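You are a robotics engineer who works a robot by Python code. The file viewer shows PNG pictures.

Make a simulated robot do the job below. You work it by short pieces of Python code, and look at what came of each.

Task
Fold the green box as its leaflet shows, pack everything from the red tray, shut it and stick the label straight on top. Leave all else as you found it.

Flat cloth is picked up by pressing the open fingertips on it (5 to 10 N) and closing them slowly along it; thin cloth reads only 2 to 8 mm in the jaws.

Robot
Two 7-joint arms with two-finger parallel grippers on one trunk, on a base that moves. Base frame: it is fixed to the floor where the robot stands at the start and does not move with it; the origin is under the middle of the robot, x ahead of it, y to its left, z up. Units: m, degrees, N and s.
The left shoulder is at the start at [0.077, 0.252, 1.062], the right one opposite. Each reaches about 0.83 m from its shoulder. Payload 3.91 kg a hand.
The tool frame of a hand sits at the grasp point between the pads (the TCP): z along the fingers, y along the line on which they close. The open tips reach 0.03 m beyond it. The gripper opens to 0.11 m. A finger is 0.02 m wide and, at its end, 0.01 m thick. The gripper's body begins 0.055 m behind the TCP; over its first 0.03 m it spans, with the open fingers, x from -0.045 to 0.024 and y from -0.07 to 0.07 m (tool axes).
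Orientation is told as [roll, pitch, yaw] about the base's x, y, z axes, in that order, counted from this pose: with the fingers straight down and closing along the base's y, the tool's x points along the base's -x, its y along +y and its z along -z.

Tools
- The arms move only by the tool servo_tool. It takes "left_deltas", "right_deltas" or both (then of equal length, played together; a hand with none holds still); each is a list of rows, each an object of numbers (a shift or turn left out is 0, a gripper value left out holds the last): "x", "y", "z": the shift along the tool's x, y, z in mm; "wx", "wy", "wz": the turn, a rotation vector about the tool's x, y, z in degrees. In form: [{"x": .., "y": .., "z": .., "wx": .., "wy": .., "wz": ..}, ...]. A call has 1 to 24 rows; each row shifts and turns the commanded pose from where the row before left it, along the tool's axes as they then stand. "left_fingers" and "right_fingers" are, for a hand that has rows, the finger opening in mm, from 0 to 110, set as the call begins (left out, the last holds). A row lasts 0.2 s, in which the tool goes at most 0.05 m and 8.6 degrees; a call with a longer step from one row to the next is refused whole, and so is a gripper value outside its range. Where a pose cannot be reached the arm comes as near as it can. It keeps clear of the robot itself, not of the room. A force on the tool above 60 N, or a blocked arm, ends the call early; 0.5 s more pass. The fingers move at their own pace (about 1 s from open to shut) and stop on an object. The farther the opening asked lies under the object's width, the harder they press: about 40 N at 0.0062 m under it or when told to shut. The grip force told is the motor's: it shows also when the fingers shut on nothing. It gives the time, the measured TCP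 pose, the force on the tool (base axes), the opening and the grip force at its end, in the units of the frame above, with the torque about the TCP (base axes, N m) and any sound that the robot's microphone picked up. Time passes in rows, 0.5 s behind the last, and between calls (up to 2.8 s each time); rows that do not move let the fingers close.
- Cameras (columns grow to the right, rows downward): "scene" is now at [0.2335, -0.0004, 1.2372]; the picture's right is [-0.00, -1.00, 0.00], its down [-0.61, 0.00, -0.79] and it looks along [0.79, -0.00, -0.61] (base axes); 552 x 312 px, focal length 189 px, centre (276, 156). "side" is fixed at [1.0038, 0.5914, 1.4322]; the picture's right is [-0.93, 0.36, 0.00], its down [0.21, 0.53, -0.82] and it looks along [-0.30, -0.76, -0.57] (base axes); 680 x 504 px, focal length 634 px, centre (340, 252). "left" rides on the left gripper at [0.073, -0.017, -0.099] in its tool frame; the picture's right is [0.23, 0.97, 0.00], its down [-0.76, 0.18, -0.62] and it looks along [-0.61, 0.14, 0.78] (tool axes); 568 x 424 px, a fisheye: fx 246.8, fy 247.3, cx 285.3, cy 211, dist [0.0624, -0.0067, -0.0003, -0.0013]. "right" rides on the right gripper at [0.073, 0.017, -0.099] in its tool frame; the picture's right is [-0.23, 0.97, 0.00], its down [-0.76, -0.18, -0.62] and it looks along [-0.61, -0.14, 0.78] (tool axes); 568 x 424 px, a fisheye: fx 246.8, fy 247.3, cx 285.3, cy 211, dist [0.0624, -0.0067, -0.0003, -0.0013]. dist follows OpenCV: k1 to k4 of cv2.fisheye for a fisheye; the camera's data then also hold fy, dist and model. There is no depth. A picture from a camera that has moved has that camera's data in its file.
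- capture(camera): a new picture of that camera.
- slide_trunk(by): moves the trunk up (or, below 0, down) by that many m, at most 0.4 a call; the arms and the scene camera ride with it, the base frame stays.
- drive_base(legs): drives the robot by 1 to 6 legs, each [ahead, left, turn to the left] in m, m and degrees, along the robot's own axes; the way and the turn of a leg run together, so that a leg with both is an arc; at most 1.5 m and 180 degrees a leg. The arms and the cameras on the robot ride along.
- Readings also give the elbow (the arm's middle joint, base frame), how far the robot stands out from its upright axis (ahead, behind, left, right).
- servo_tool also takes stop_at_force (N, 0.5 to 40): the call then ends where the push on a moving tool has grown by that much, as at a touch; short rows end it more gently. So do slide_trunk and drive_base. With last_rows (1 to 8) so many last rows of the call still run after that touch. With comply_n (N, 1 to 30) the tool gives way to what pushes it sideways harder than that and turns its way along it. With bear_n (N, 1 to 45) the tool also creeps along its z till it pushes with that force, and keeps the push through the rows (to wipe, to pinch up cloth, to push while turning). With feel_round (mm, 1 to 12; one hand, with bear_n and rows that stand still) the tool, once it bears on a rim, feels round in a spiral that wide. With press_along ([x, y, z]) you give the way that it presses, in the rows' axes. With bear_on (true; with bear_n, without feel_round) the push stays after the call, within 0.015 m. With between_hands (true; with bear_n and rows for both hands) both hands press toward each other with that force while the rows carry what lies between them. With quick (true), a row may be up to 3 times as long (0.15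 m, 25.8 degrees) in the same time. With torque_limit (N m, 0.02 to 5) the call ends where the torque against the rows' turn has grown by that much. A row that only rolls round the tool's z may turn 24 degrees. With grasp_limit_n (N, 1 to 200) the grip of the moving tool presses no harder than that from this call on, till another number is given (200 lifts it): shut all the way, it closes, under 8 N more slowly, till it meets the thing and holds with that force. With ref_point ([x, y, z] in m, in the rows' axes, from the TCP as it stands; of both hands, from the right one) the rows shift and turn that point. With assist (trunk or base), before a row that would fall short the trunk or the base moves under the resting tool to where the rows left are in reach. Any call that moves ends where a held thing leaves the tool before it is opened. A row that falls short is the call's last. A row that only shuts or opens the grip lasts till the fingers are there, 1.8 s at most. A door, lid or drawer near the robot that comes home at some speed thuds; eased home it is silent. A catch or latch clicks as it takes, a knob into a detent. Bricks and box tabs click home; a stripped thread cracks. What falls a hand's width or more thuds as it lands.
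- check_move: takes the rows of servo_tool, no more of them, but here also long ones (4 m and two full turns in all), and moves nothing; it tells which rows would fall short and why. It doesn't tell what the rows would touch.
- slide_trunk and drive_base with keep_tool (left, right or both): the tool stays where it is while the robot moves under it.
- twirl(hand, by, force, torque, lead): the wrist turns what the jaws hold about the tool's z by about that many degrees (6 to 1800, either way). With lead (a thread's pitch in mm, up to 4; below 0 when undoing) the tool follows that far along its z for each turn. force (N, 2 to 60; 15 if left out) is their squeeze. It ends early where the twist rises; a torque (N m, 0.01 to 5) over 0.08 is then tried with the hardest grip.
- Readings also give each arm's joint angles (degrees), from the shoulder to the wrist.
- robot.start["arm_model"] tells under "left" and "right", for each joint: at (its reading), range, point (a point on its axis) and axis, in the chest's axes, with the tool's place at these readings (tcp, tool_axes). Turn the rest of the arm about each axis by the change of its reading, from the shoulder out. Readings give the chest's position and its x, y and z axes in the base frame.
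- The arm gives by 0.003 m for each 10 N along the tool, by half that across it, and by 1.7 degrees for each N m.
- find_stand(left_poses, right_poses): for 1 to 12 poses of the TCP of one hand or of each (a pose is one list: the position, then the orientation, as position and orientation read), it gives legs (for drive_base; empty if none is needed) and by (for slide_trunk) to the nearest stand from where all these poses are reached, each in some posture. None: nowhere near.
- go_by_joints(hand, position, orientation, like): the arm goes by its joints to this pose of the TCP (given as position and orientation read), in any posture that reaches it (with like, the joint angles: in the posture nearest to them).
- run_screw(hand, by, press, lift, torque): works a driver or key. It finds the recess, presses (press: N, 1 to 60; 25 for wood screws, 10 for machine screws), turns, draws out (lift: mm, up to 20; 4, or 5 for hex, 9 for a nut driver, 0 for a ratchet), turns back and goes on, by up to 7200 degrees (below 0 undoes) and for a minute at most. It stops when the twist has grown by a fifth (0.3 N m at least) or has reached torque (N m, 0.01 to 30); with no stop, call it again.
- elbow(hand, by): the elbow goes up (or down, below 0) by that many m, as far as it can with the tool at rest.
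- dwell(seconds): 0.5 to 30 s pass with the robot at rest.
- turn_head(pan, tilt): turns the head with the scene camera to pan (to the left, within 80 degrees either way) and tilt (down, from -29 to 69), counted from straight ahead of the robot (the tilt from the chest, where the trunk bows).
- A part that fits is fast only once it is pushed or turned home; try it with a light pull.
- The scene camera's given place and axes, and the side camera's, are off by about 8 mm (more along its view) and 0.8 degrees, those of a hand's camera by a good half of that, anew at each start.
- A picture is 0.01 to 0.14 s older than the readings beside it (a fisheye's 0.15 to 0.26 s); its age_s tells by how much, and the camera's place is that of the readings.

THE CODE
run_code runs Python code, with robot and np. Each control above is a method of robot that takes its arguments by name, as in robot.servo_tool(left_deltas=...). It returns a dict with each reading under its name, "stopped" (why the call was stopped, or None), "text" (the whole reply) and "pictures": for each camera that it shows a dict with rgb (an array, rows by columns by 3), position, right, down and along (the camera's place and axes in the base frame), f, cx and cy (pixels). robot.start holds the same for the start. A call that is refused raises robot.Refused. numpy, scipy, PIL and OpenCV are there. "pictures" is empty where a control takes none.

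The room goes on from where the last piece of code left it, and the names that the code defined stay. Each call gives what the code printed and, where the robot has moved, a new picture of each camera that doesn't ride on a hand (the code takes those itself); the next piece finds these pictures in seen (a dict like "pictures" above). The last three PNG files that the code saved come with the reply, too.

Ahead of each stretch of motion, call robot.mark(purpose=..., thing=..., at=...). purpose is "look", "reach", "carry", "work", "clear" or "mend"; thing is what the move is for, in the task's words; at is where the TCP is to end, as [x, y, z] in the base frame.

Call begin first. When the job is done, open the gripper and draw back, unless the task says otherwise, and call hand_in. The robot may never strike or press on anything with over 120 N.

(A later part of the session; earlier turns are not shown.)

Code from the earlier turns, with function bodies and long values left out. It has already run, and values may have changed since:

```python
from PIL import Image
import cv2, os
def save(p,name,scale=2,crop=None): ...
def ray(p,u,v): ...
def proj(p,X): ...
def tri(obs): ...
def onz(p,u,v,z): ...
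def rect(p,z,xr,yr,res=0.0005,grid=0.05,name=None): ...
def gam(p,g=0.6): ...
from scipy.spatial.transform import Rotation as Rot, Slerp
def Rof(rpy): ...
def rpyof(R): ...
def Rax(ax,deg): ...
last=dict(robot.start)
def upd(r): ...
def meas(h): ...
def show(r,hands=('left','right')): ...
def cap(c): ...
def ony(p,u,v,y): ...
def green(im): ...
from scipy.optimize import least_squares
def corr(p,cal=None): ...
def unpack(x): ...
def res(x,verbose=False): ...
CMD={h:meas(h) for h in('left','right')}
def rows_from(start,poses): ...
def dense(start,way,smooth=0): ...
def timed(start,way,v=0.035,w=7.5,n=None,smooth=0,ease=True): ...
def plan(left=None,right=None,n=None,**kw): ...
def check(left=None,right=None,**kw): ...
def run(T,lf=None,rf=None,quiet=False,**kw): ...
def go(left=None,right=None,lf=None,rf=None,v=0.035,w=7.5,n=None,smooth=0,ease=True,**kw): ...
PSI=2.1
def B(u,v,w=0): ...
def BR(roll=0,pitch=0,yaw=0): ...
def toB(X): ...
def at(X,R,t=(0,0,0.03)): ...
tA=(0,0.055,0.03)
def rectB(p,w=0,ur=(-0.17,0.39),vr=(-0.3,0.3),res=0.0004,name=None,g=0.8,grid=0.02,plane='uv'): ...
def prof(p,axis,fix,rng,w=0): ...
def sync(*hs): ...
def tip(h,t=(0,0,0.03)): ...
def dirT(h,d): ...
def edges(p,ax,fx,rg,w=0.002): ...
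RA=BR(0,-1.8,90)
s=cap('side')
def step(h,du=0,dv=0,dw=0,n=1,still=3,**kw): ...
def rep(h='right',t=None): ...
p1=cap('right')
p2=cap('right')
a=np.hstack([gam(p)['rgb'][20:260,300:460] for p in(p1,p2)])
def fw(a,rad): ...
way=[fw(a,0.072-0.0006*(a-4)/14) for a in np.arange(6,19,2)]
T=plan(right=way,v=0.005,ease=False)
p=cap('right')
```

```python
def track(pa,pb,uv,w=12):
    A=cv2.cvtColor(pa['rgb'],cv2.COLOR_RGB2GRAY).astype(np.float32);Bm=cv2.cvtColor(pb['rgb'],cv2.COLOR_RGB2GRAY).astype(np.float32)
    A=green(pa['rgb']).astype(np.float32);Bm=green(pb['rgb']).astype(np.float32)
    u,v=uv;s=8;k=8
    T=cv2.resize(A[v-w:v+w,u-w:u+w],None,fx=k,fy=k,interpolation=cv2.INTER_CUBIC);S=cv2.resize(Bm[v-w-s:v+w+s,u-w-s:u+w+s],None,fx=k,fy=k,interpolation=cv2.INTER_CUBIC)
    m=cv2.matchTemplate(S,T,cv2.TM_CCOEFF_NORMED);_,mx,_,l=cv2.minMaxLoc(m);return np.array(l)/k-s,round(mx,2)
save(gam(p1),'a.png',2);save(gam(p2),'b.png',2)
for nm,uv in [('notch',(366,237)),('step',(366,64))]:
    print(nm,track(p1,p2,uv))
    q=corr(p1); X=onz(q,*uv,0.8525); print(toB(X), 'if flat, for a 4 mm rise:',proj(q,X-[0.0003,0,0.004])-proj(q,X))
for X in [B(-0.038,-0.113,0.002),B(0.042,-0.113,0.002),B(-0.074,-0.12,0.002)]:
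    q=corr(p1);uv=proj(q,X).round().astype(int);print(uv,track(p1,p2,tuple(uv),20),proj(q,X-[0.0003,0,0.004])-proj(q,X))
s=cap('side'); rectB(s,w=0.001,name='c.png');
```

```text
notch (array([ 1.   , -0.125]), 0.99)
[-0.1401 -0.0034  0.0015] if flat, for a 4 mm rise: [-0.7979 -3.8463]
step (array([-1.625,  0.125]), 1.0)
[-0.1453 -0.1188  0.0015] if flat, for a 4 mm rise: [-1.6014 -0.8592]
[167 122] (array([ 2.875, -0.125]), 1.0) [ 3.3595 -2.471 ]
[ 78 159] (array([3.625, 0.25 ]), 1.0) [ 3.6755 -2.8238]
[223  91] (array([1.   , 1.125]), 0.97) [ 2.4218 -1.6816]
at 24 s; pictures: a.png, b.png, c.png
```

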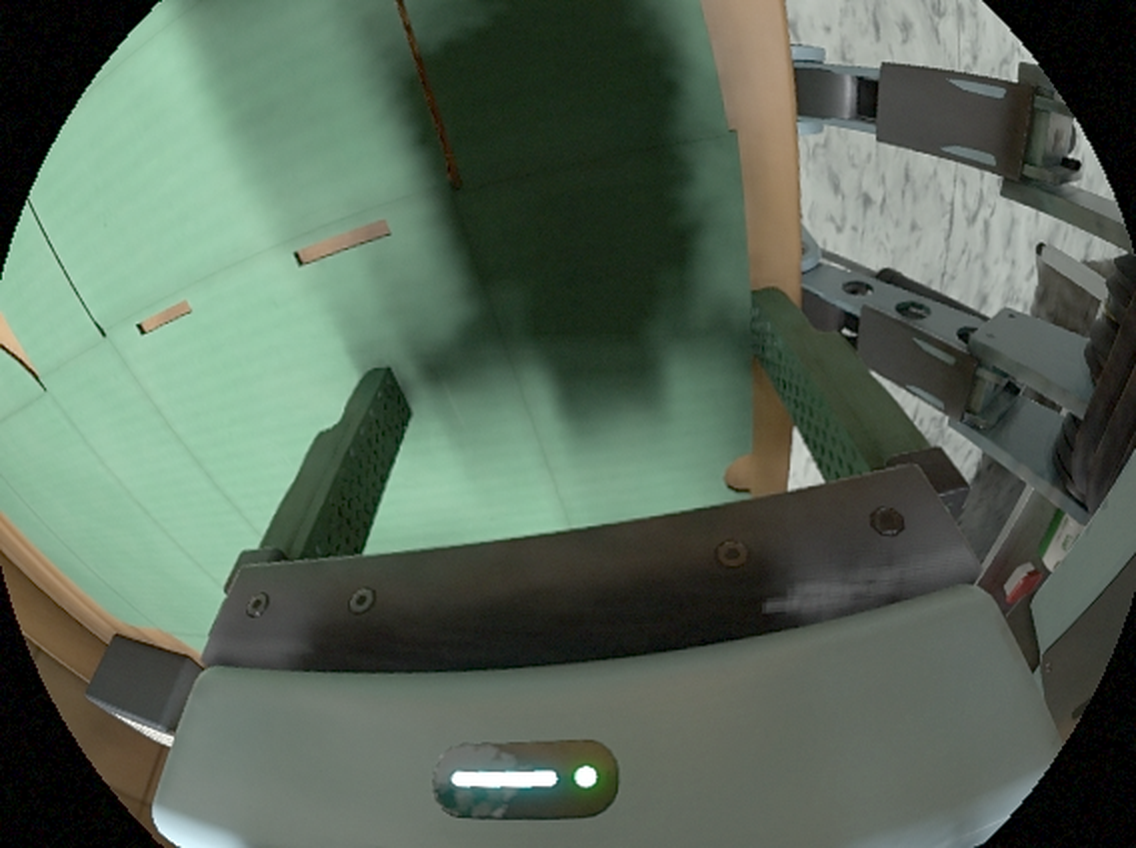

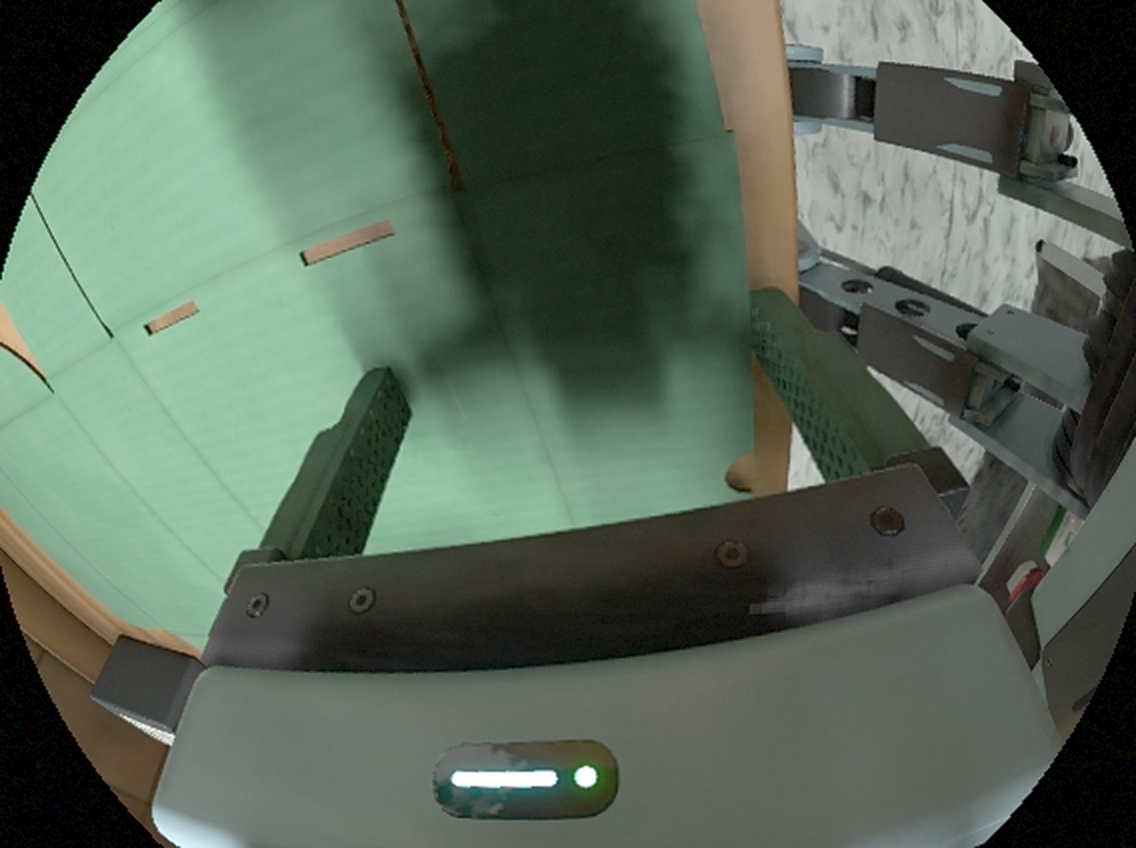

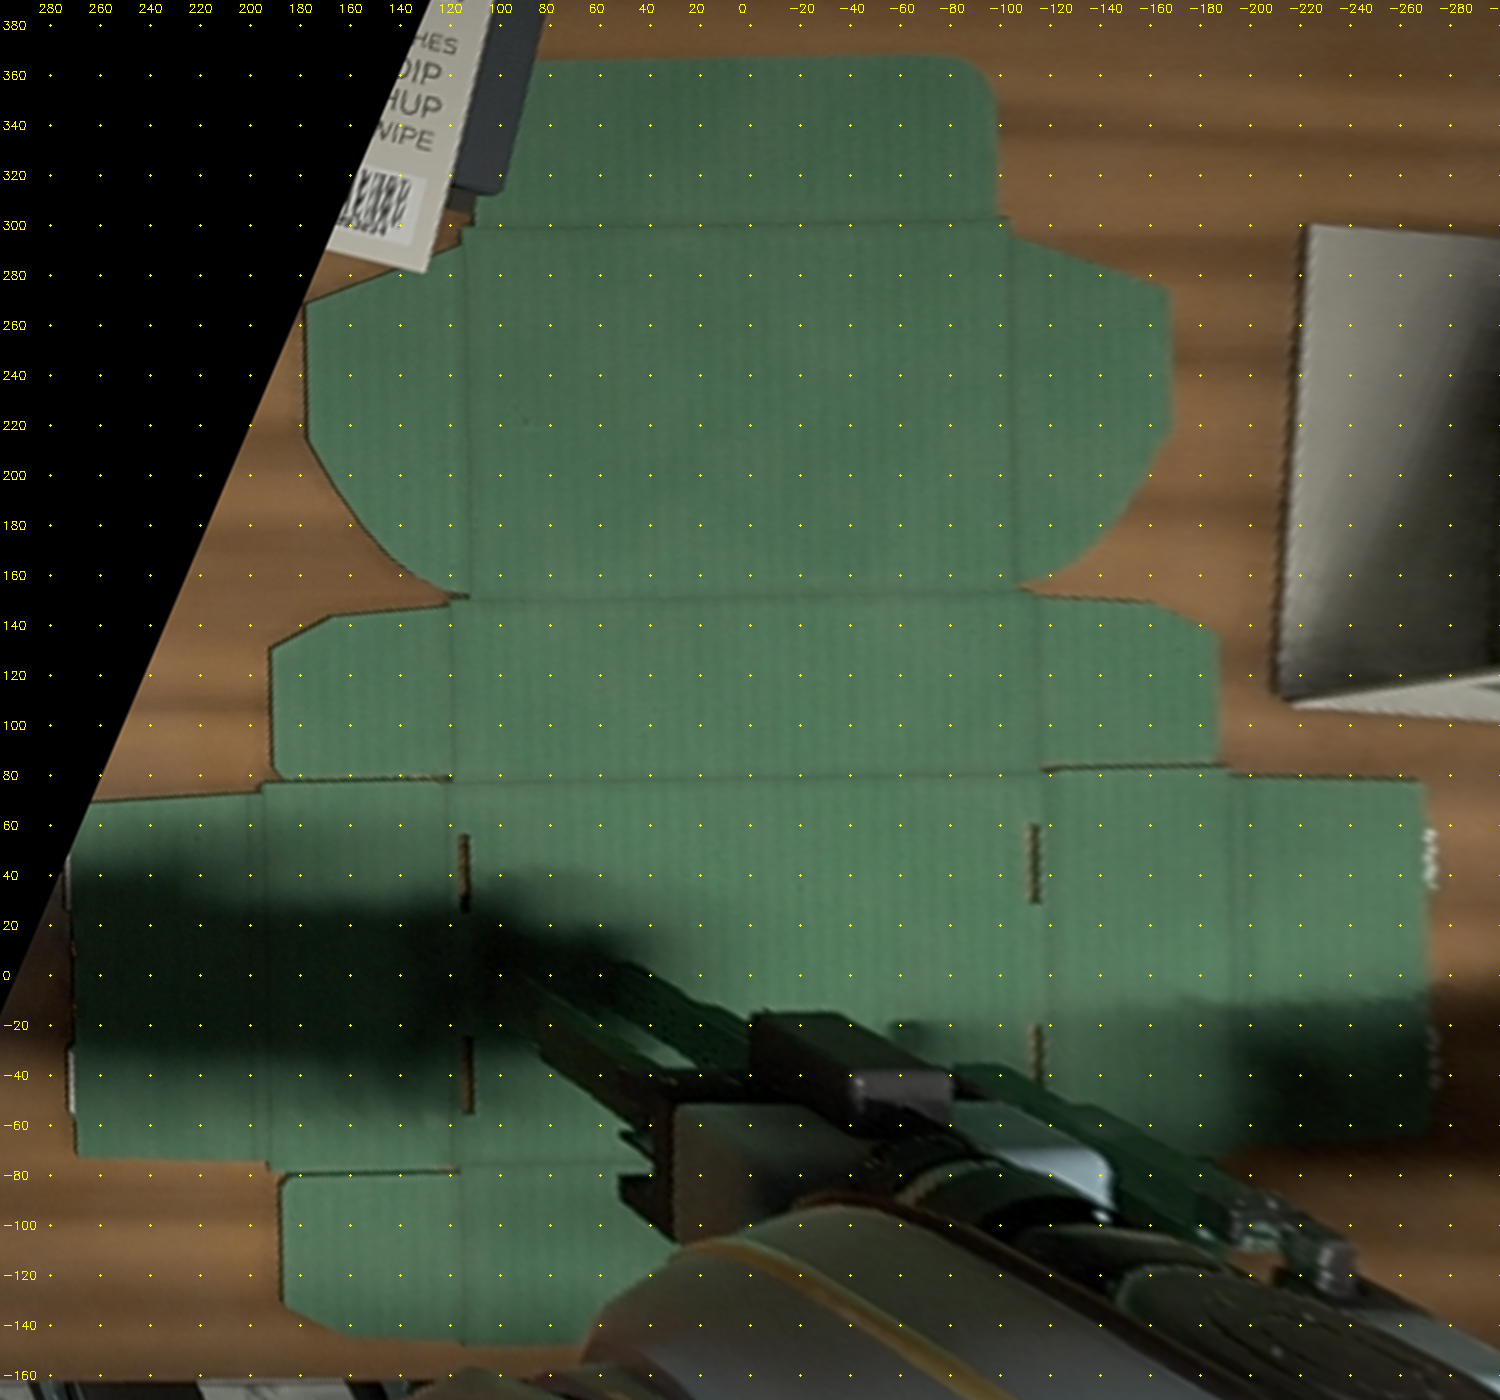

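```python
from scipy.ndimage import gaussian_filter, map_coordinates
def samp(img,q,X):
    uv=proj(q,X); off=0.0 if q.get('model')=='fisheye' else 0.5
    return map_coordinates(img,[uv[:,1]-off,uv[:,0]-off],order=1,mode='nearest')
def shifted(q,d):
    q=dict(q);M=np.stack([q['right'],q['down'],q['along']],1);M2=Rot.from_rotvec(d[3:]).as_matrix()@M
    q['position']=q['position']+d[:3];q['right'],q['down'],q['along']=M2.T;return q
g1=gaussian_filter(green(p1['rgb']),1.0);g2=gaussian_filter(green(p2['rgb']),1.0)
q1=corr(p1)
def pix(u0,u1,v0,v1): 
    return np.array([onz(q1,u,v,0.8525) for u in range(u0,u1) for v in range(v0,v1) if abs(g1[v,u+1]-g1[v,u-1])+abs(g1[v+1,u]-g1[v-1,u])>0.06])
Xb=np.vstack([pix(140,200,105,138),pix(62,100,145,172),pix(2,30,155,200),pix(8,58,100,172)])
l1=gaussian_filter(np.log(p1['rgb'].sum(-1)+10.),1.0);l2=gaussian_filter(np.log(p2['rgb'].sum(-1)+10.),1.0)
Xw=np.vstack([pix(345,380,3,135),pix(358,380,190,245)])
def wall(X,a): 
    h=B(-0.073,0,0.001); return (X-h)@Rax(Rax([0,0,1],PSI)@[0,1,0],a).T+h
def f(x): 
    q=shifted(q1,x[:6]); return np.concatenate([samp(g2,q,Xb)-samp(g1,q1,Xb),samp(g2,q,wall(Xw,x[6]*1000+1e-9))-samp(g1,q1,Xw),x[3:6]*20])
s_=least_squares(f,[0,0,0.003,0,0,0,0.001],x_scale=0.001,diff_step=None)
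print(s_.x[:3]*1000,np.degrees(s_.x[3:6]),'wall deg',s_.x[6]*1000,np.sqrt(np.mean(s_.fun**2)))
for a in(0,1,2,3):
    s2=least_squares(lambda x:f(np.append(x,a/1000)),s_.x[:6],x_scale=0.001); print(a,s2.x[:3]*1000,np.degrees(s2.x[3:6]),s2.cost)
print(corr(p2)['position']-q1['position'])
```

```text
[-0.3869  0.9198  3.6627] [-0.5491  0.1146 -0.5952] wall deg 2.127201914159553 0.047275534905994586
0 [-0.234   2.4699  3.0635] [-1.2646 -0.0081 -0.4871] 3.5080533125397326
1 [-0.3077  1.7546  3.3639] [-0.935   0.0518 -0.5367] 3.025873684494789
2 [-0.38    1.0132  3.6291] [-0.5922  0.1072 -0.5888] 2.8291446637655833
3 [-0.4873  0.1707  3.7982] [-0.1976  0.1473 -0.6467] 2.935143637236973
[ 0.0001 -0.0024  0.0034]
at 24 s; pictures: none, as the robot has not moved
```

```python
for tilt in(15,20,25):
  for v in(-0.07,-0.095):
    Rt=BR(0,-tilt,90)
    print(tilt,v,end=' ');check(right=[at(B(-0.195,v,0.01),Rt,tA),at(B(-0.19,v,-0.025),Rt,tA),at(B(-0.17,v,-0.02),Rt,tA)])
```

```text
15 -0.07 right hand would fall short: row 1 (row 1: joint 4 at its end (1 is at the shoulder); short by 0.005 m and 1.0 degrees; another posture of the arm reaches the last pose; with assist the robot looks for a place from which the rows are in reach)
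15 -0.095 right hand would fall short: row 1 (row 1: joint 4 at its end (1 is at the shoulder); short by 0.019 m and 3.0 degrees; another posture of the arm reaches the last pose; with assist the robot looks for a place from which the rows are in reach)
20 -0.07 right hand would fall short: row 1 (row 1: joint 4 at its end (1 is at the shoulder); short by 0.015 m and 4.0 degrees; another posture of the arm reaches the last pose; with assist the robot looks for a place from which the rows are in reach)
20 -0.095 right hand would fall short: row 1, 2 (row 1: joint 4 at its end (1 is at the shoulder); short by 0.027 m and 6.0 degrees; another posture of the arm reaches the last pose; with assist the robot looks for a place from which the rows are in reach)
25 -0.07 right hand would fall short: row 1 (row 1: joint 4 at its end (1 is at the shoulder); short by 0.025 m and 8.0 degrees; another posture of the arm reaches the last pose; with assist the robot looks for a place from which the rows are in reach)
25 -0.095 right hand would fall short: row 1, 2, 3 (row 1: joint 4 at its end (1 is at the shoulder); short by 0.035 m and 10.0 degrees; the last pose is in reach with the trunk moved by 0.05 m; with assist the robot looks for a place from which the rows are in reach)
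at 24 s; pictures: scene, side
```

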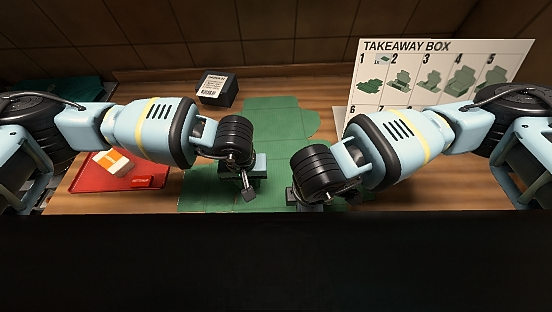

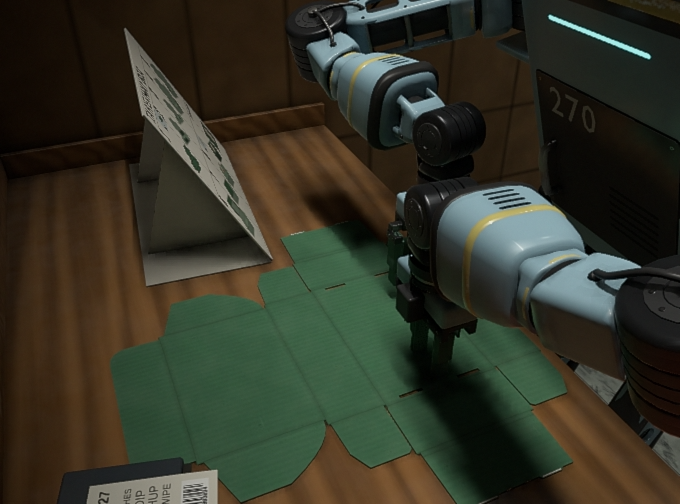

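```python
robot.mark(purpose='mend',thing='green box: room to get under the front wall',at=list(CMD['right'][0]-[0.05,0,0]))
r=upd(robot.drive_base(legs=[[-0.05,0,0]],keep_tool='left')); print(r['text'])
sync()
print(tip('left'),tip('right',tA))
for tilt in(20,25):
    Rt=BR(0,-tilt,90)
    print(tilt,end=' ');check(right=[at(B(-0.195,-0.065,0.01),Rt,tA),at(B(-0.19,-0.065,-0.025),Rt,tA),at(B(-0.17,-0.065,-0.02),Rt,tA)])
```

```text
time: 25.2
left_position: [0.6928, 0.0753, 0.8829]
left_orientation: [-0.1, -0.5, 2.4]
left_contact_force: [3.0, 0.6, 15.2]
left_still pressing with: 15
left_ft_torque: [0.08, 0.0, 0.02]
left_opening: 0.0396
left_finger_force: 0.2
left_joint angles: [96.4, 25.7, -99.6, 106.2, -105.1, 78.9, -94.8]
left_elbow: [0.6235, 0.3703, 1.1378]
right_position: [0.5631, -0.0675, 0.9017]
right_orientation: [-1.7, 0.1, 91.8]
right_contact_force: [0.8, 1.3, 0.0]
right_ft_torque: [-0.01, 0.0, 0.02]
right_opening: 0.1099
right_finger_force: 0.1
right_joint angles: [95.7, 25.0, -102.3, 130.4, -111.8, 84.9, -163.9]
right_elbow: [0.6266, -0.3637, 1.1328]
trunk travel left (down, up): [-0.464, 0.051]
robot x, y, heading: [0.2786, -0.0012, -0.2]
stands out: [0.458, 0.28, 0.433, 0.432]
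chest position: [0.3001, -0.0003, 1.2148]
chest axes: [[0.9495, 0.0001, -0.3138], [0.0, 1.0, 0.0001], [0.3138, -0.0001, 0.9495]]
head pan, tilt: [0.0, 57.9]
[-2.4 75.2  1.9] [-191.6  -62.5   19.1]
20 every row is in reach
25 every row is in reach
at 25 s; pictures: scene, side
```

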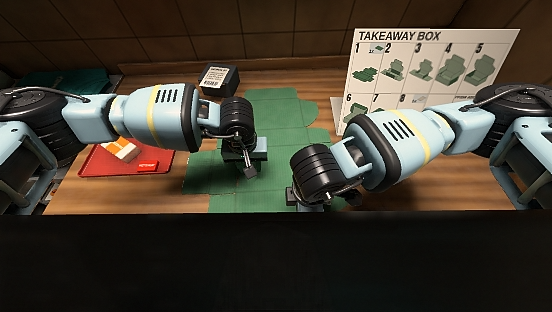

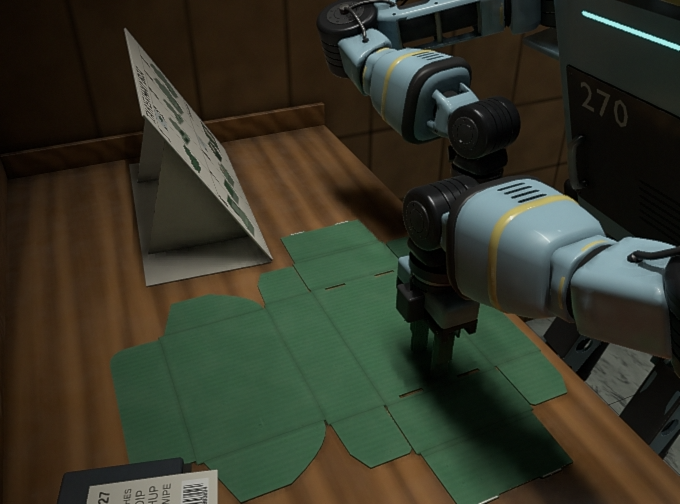

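```python
p,R=CMD['left']; tgt=(p+Rax([0,0,1],PSI)@[-0.035,0,0],Rax([0,0,1],-0.8)@R)
robot.mark(purpose='work',thing='green box: slide the front wall over the table edge',at=list(tgt[0]))
T=plan(left=[tgt],v=0.01); T['left']+=[T['left'][-1]]*2
r=run(T,bear_n=13,bear_on=True); print(tip('left'))
s=cap('side'); rectB(s,w=0.001,ur=(-0.21,0.36),name='a.png')
p=cap('right'); save(gam(p),'b.png',2)
edges(s,'u',(-0.07,-0.05),(0.0,0.39),0.001);edges(s,'u',(0.05,0.07),(0.0,0.39),0.001); edges(s,'v',(0.19,0.22),(-0.2,0.2),0.001); edges(s,'v',(0.06,0.09),(-0.2,0.2),0.001)
```

```text
err left [1.9 1.8 0.3] [ 0.1  0.  -0.1]
t 26.8 stopped: None
  left [0.6597, 0.0758, 0.8832] [0.0, -0.5, 1.5] F [5.3, 0.8, 13.1] T [0.01, -0.01, -0.01] open 0.0396 0.0 q [95.8, 26.7, -100.4, 112.9, -107.4, 79.8, -89.7] elb [0.6215, 0.376, 1.134]
  >> left joints allow a turn about the tool's z of: [80.0, -280.0]
[-35.5  76.9   2.2]
side u (-0.07, -0.05) edges [353.4] creases [ 65.  109.8 137.6 286.6 334.2]
side u (0.05, 0.07) edges [350.6] creases [ 36.8  62.  134.  187.  283.6 323.4]
side v (0.19, 0.22) edges [-165.   178.8] creases [-126.2 -103.2  -66.4   10.    79.   114.4  147.8  155.6]
side v (0.06, 0.09) edges [-189.  192.] creases [-138.2 -115.2  -17.4    5.4   28.2   66.6   81.2  119.6  148.   170. ]
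at 27 s; pictures: scene, side, a.png, b.png
```

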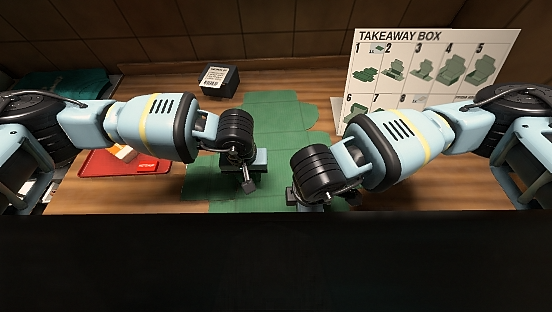

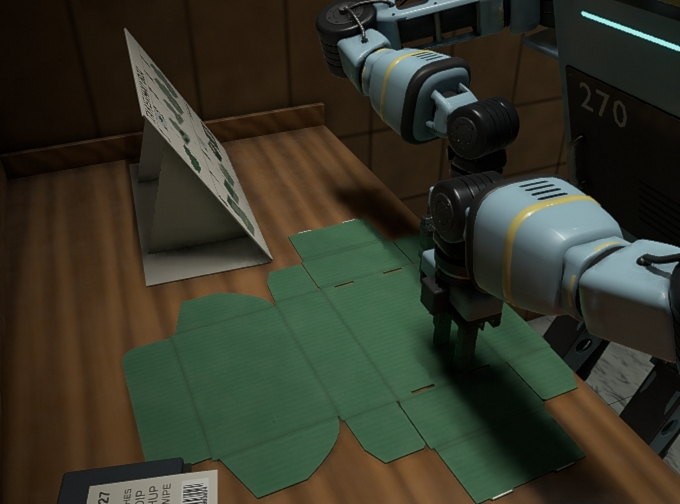

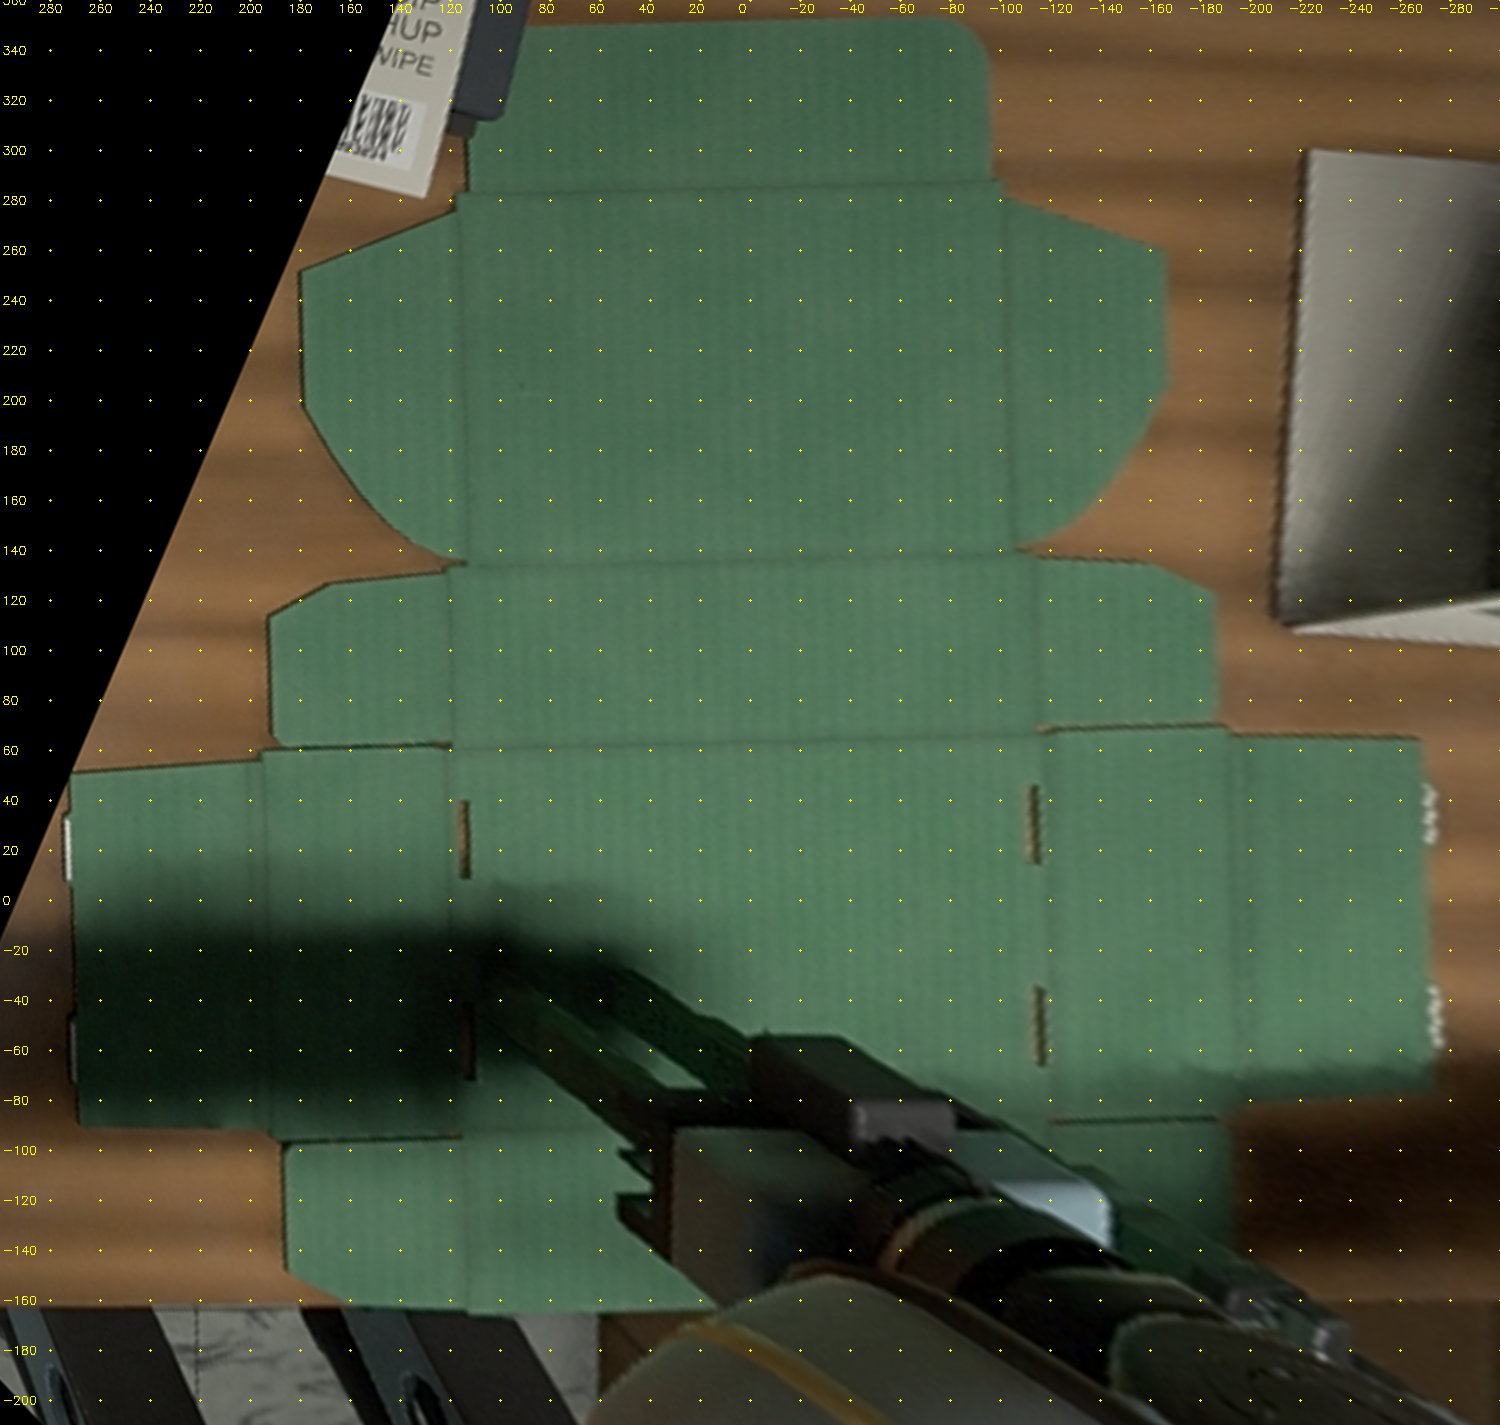

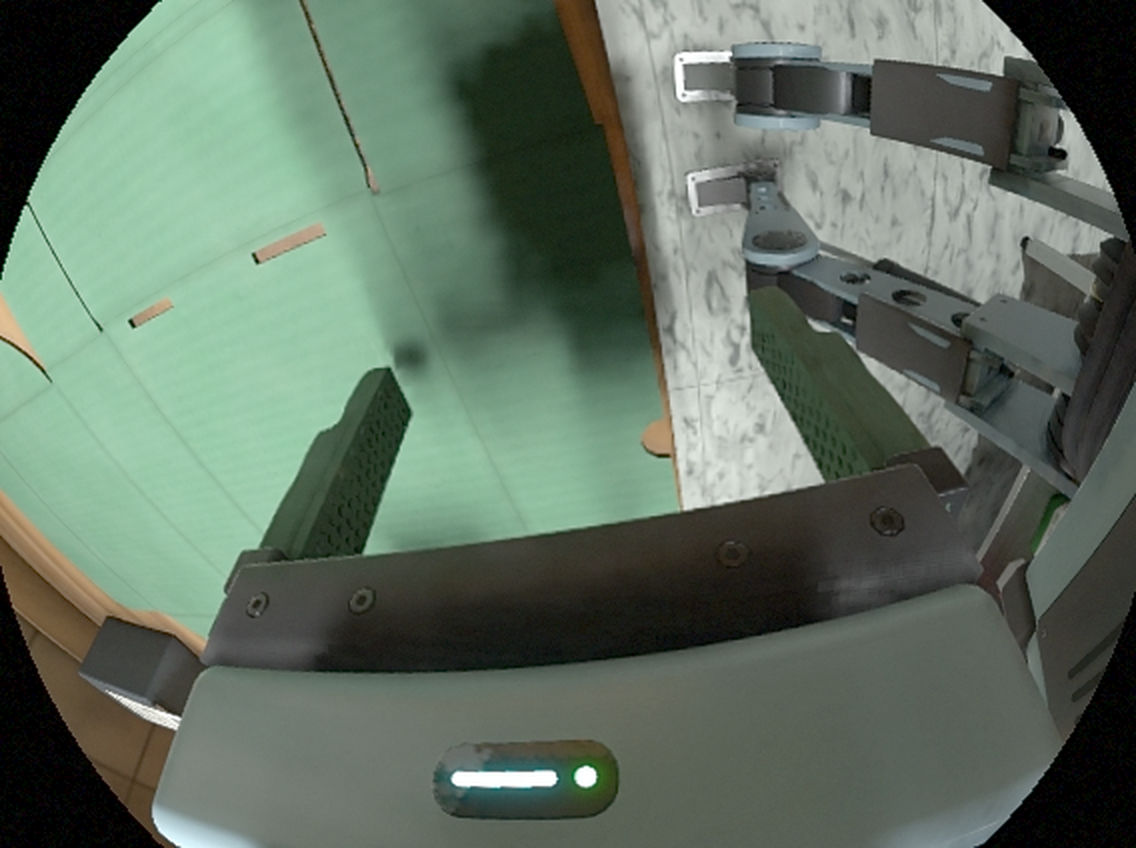

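```python
R=BR(0,0,0.5)
robot.mark(purpose='mend',thing='green box: slide the front wall over the table edge',at=list(at(B(-0.03,0.075,0.002),R)[0]))
r=go(left=[at(B(-0.033,0.076,0.012),R),at(B(0.010,0.076,0.012),R),at(B(0.014,0.076,0.002),R)],v=0.02,smooth=4)
T={'left':[CMD['left']]*2}; T['left']+=timed(CMD['left'],[at(B(-0.030,0.076,0.002),Rax([0,0,1],-1)@R)],v=0.01); T['left']+=[T['left'][-1]]*2
r=run(T,bear_n=14,bear_on=True); print(tip('left'))
s=cap('side'); rectB(s,w=0.001,ur=(-0.21,0.36),name='a.png')
edges(s,'u',(-0.07,-0.05),(0.0,0.39),0.001);edges(s,'u',(0.05,0.07),(0.0,0.39),0.001); edges(s,'v',(0.17,0.2),(-0.2,0.2),0.001); edges(s,'v',(0.06,0.09),(-0.2,0.2),0.001)
```

```text
err left [-5.5 -1.1 -0.5] [-0.   0.2 -0.1]
t 28.2 stopped: None
  left [0.704, 0.0756, 0.8825] [0.0, 0.2, 2.5] F [-3.6, 1.0, 14.4] T [0.01, 0.1, 0.01] open 0.0396 0.4 q [96.2, 25.0, -98.8, 102.9, -103.7, 79.1, -97.6] elb [0.6265, 0.3661, 1.141]
  >> left joints allow a turn about the tool's z of: [70.0, -290.0]
  err left [-0.2 -2.6  0.2] [ 0.  -0.2 -0.2]
t 30.4 stopped: None
  left [0.6653, 0.0725, 0.8832] [0.0, -0.2, 1.4] F [3.5, -1.0, 12.1] T [0.11, -0.06, -0.02] open 0.0395 0.2 q [95.6, 26.4, -99.8, 111.6, -106.8, 80.1, -90.9] elb [0.6231, 0.3748, 1.1369]
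  >> left joints allow a turn about the tool's z of: [80.0, -280.0]
[-30.2  73.4   2.2]
side u (-0.07, -0.05) edges [334.4] creases [ 45.6 118.2 267.4 314.8]
side u (0.05, 0.07) edges [330.2] creases [ 41.6 113.8 135.  263.4 311. ]
side v (0.17, 0.2) edges [-164.   179.6] creases [-125.4 -102.8  -50.4   10.6   79.8  115.   148.4  156.4]
side v (0.06, 0.09) edges [-187.2  192.4] creases [-161.  -114.6  -39.8   20.6   90.   119.4  140.6  170.8]
at 30 s; pictures: scene, side, a.png
```

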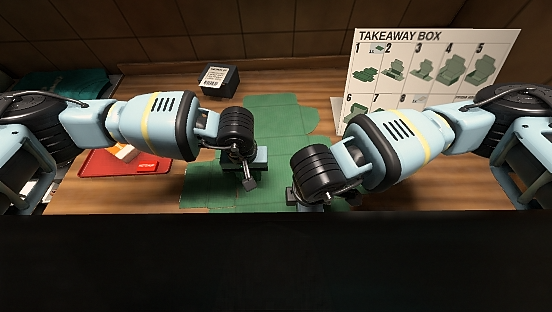

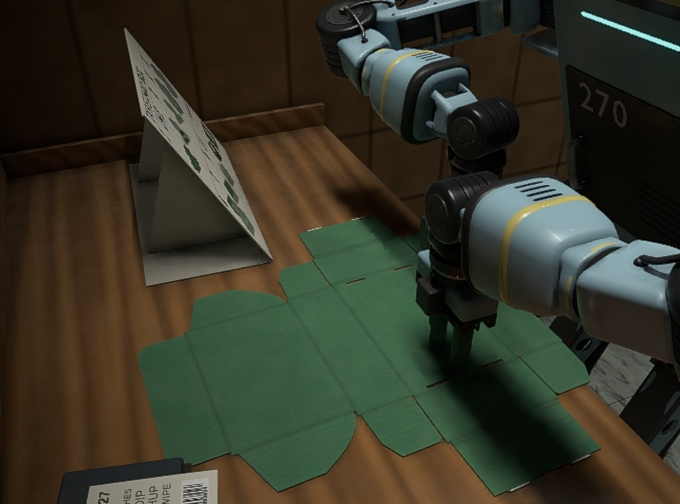

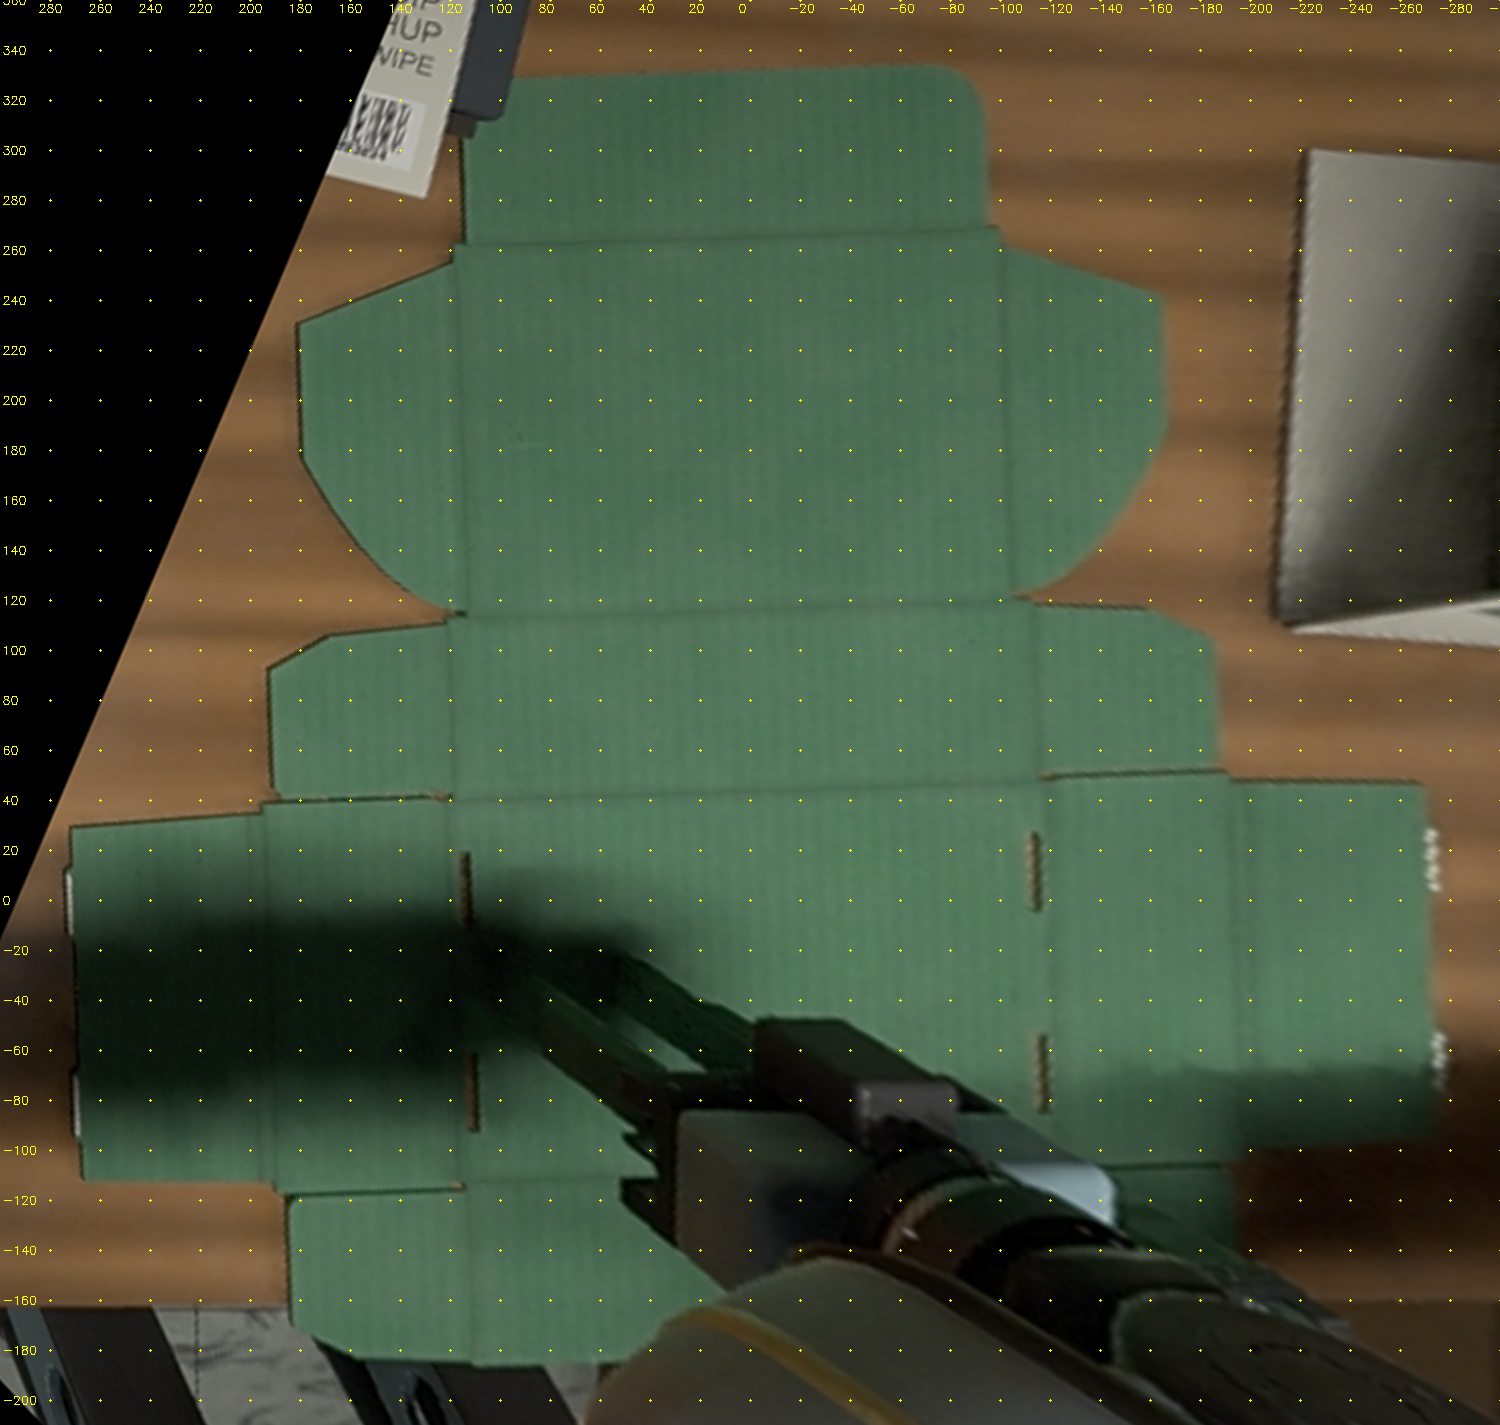

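```python
def sync(*hs):
    for h in hs or ('left','right'):
        p,R=meas(h); F=R.T@np.array(last[h+'_contact_force'])
        if np.linalg.norm(F)<2: F=F*0
        CMD[h]=(p-R@(F*[0.00015,0.00015,0.0003]),R)
def run(T,lf=None,rf=None,quiet=False,**kw):
    n=len(next(iter(T.values()))); k=int(np.ceil(n/24)); cuts=np.linspace(0,n,k+1).round().astype(int)
    for a,b in zip(cuts[:-1],cuts[1:]):
        args={h+'_deltas':rows_from(CMD[h],T[h][a:b]) for h in T}
        if lf is not None and 'left' in T: args['left_fingers']=lf
        if rf is not None and 'right' in T: args['right_fingers']=rf
        r=upd(robot.servo_tool(**args,**kw))
        for h in T:
            CMD[h]=T[h][b-1]
            p,R=meas(h); e=p-CMD[h][0]; ea=np.degrees(Rot.from_matrix(R@CMD[h][1].T).as_rotvec())
            if not quiet: print('  err',h,(e*1000).round(1),ea.round(1))
            if r['stopped'] or 'bear_n' in kw or 'comply_n' in kw or np.linalg.norm(e)>0.015: sync(h)
        if r['stopped']: break
    show(r,tuple(T)); return r
def hold(T,k=3): return {h:t+[t[-1]]*k for h,t in T.items()}
sync('left')
BC=B(-0.033,-0.001,0); BC[2]=0.851; PSI=4.0   # w=0: middle of the card
def fwall(th,tilt,s=0.019,v=-0.065):
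    a=np.radians(th);t=np.radians(tilt)
    if th<=90-tilt: u,w=-0.072*np.cos(a)+s*np.sin(t),0.072*np.sin(a)-s*np.cos(t)
    else: u,w=-(0.072-s)*np.cos(a),(0.072-s)*np.sin(a)
    return at(B(-0.0763+u,v,w),BR(0,-tilt,88),tA)
R25=BR(0,-25,88)
way=[at(B(-0.163,-0.065,0.002),R25,tA),at(B(-0.152,-0.065,-0.018),R25,tA)]+[fwall(t,25,0.021-0.002*t/45) for t in range(0,46,5)]
check(right=way[:3]+way[-1:])
robot.mark(purpose='work',thing='green box: fold the front wall up',at=list(way[-1][0]))
r=run(hold(plan(right=way,v=0.012,smooth=2))); rep(); print(last['left_contact_force'])
p=cap('right'); save(gam(p),'b.png',2)
```

```text
every row is in reach
  err right [-1.4 -0.6  2. ] [-0.5  0.6  0.4]
t 33.5 stopped: None
  right [0.5867, -0.0751, 0.9371] [-24.4, -0.4, 92.6] F [-6.1, -3.1, 0.4] T [-0.12, 0.19, 0.2] open 0.1099 0.3 q [104.6, 22.3, -110.4, 140.4, -130.9, 90.7, -149.9] elb [0.6383, -0.3529, 1.1718]
  >> right joints allow a turn about the tool's z of: [350.0, -60.0]
   tip [-121.2  -66.2   36.1] cmd [-119.2  -65.    33.7]
[6.5, 2.9, 14.9]
at 34 s; pictures: scene, side, b.png
```

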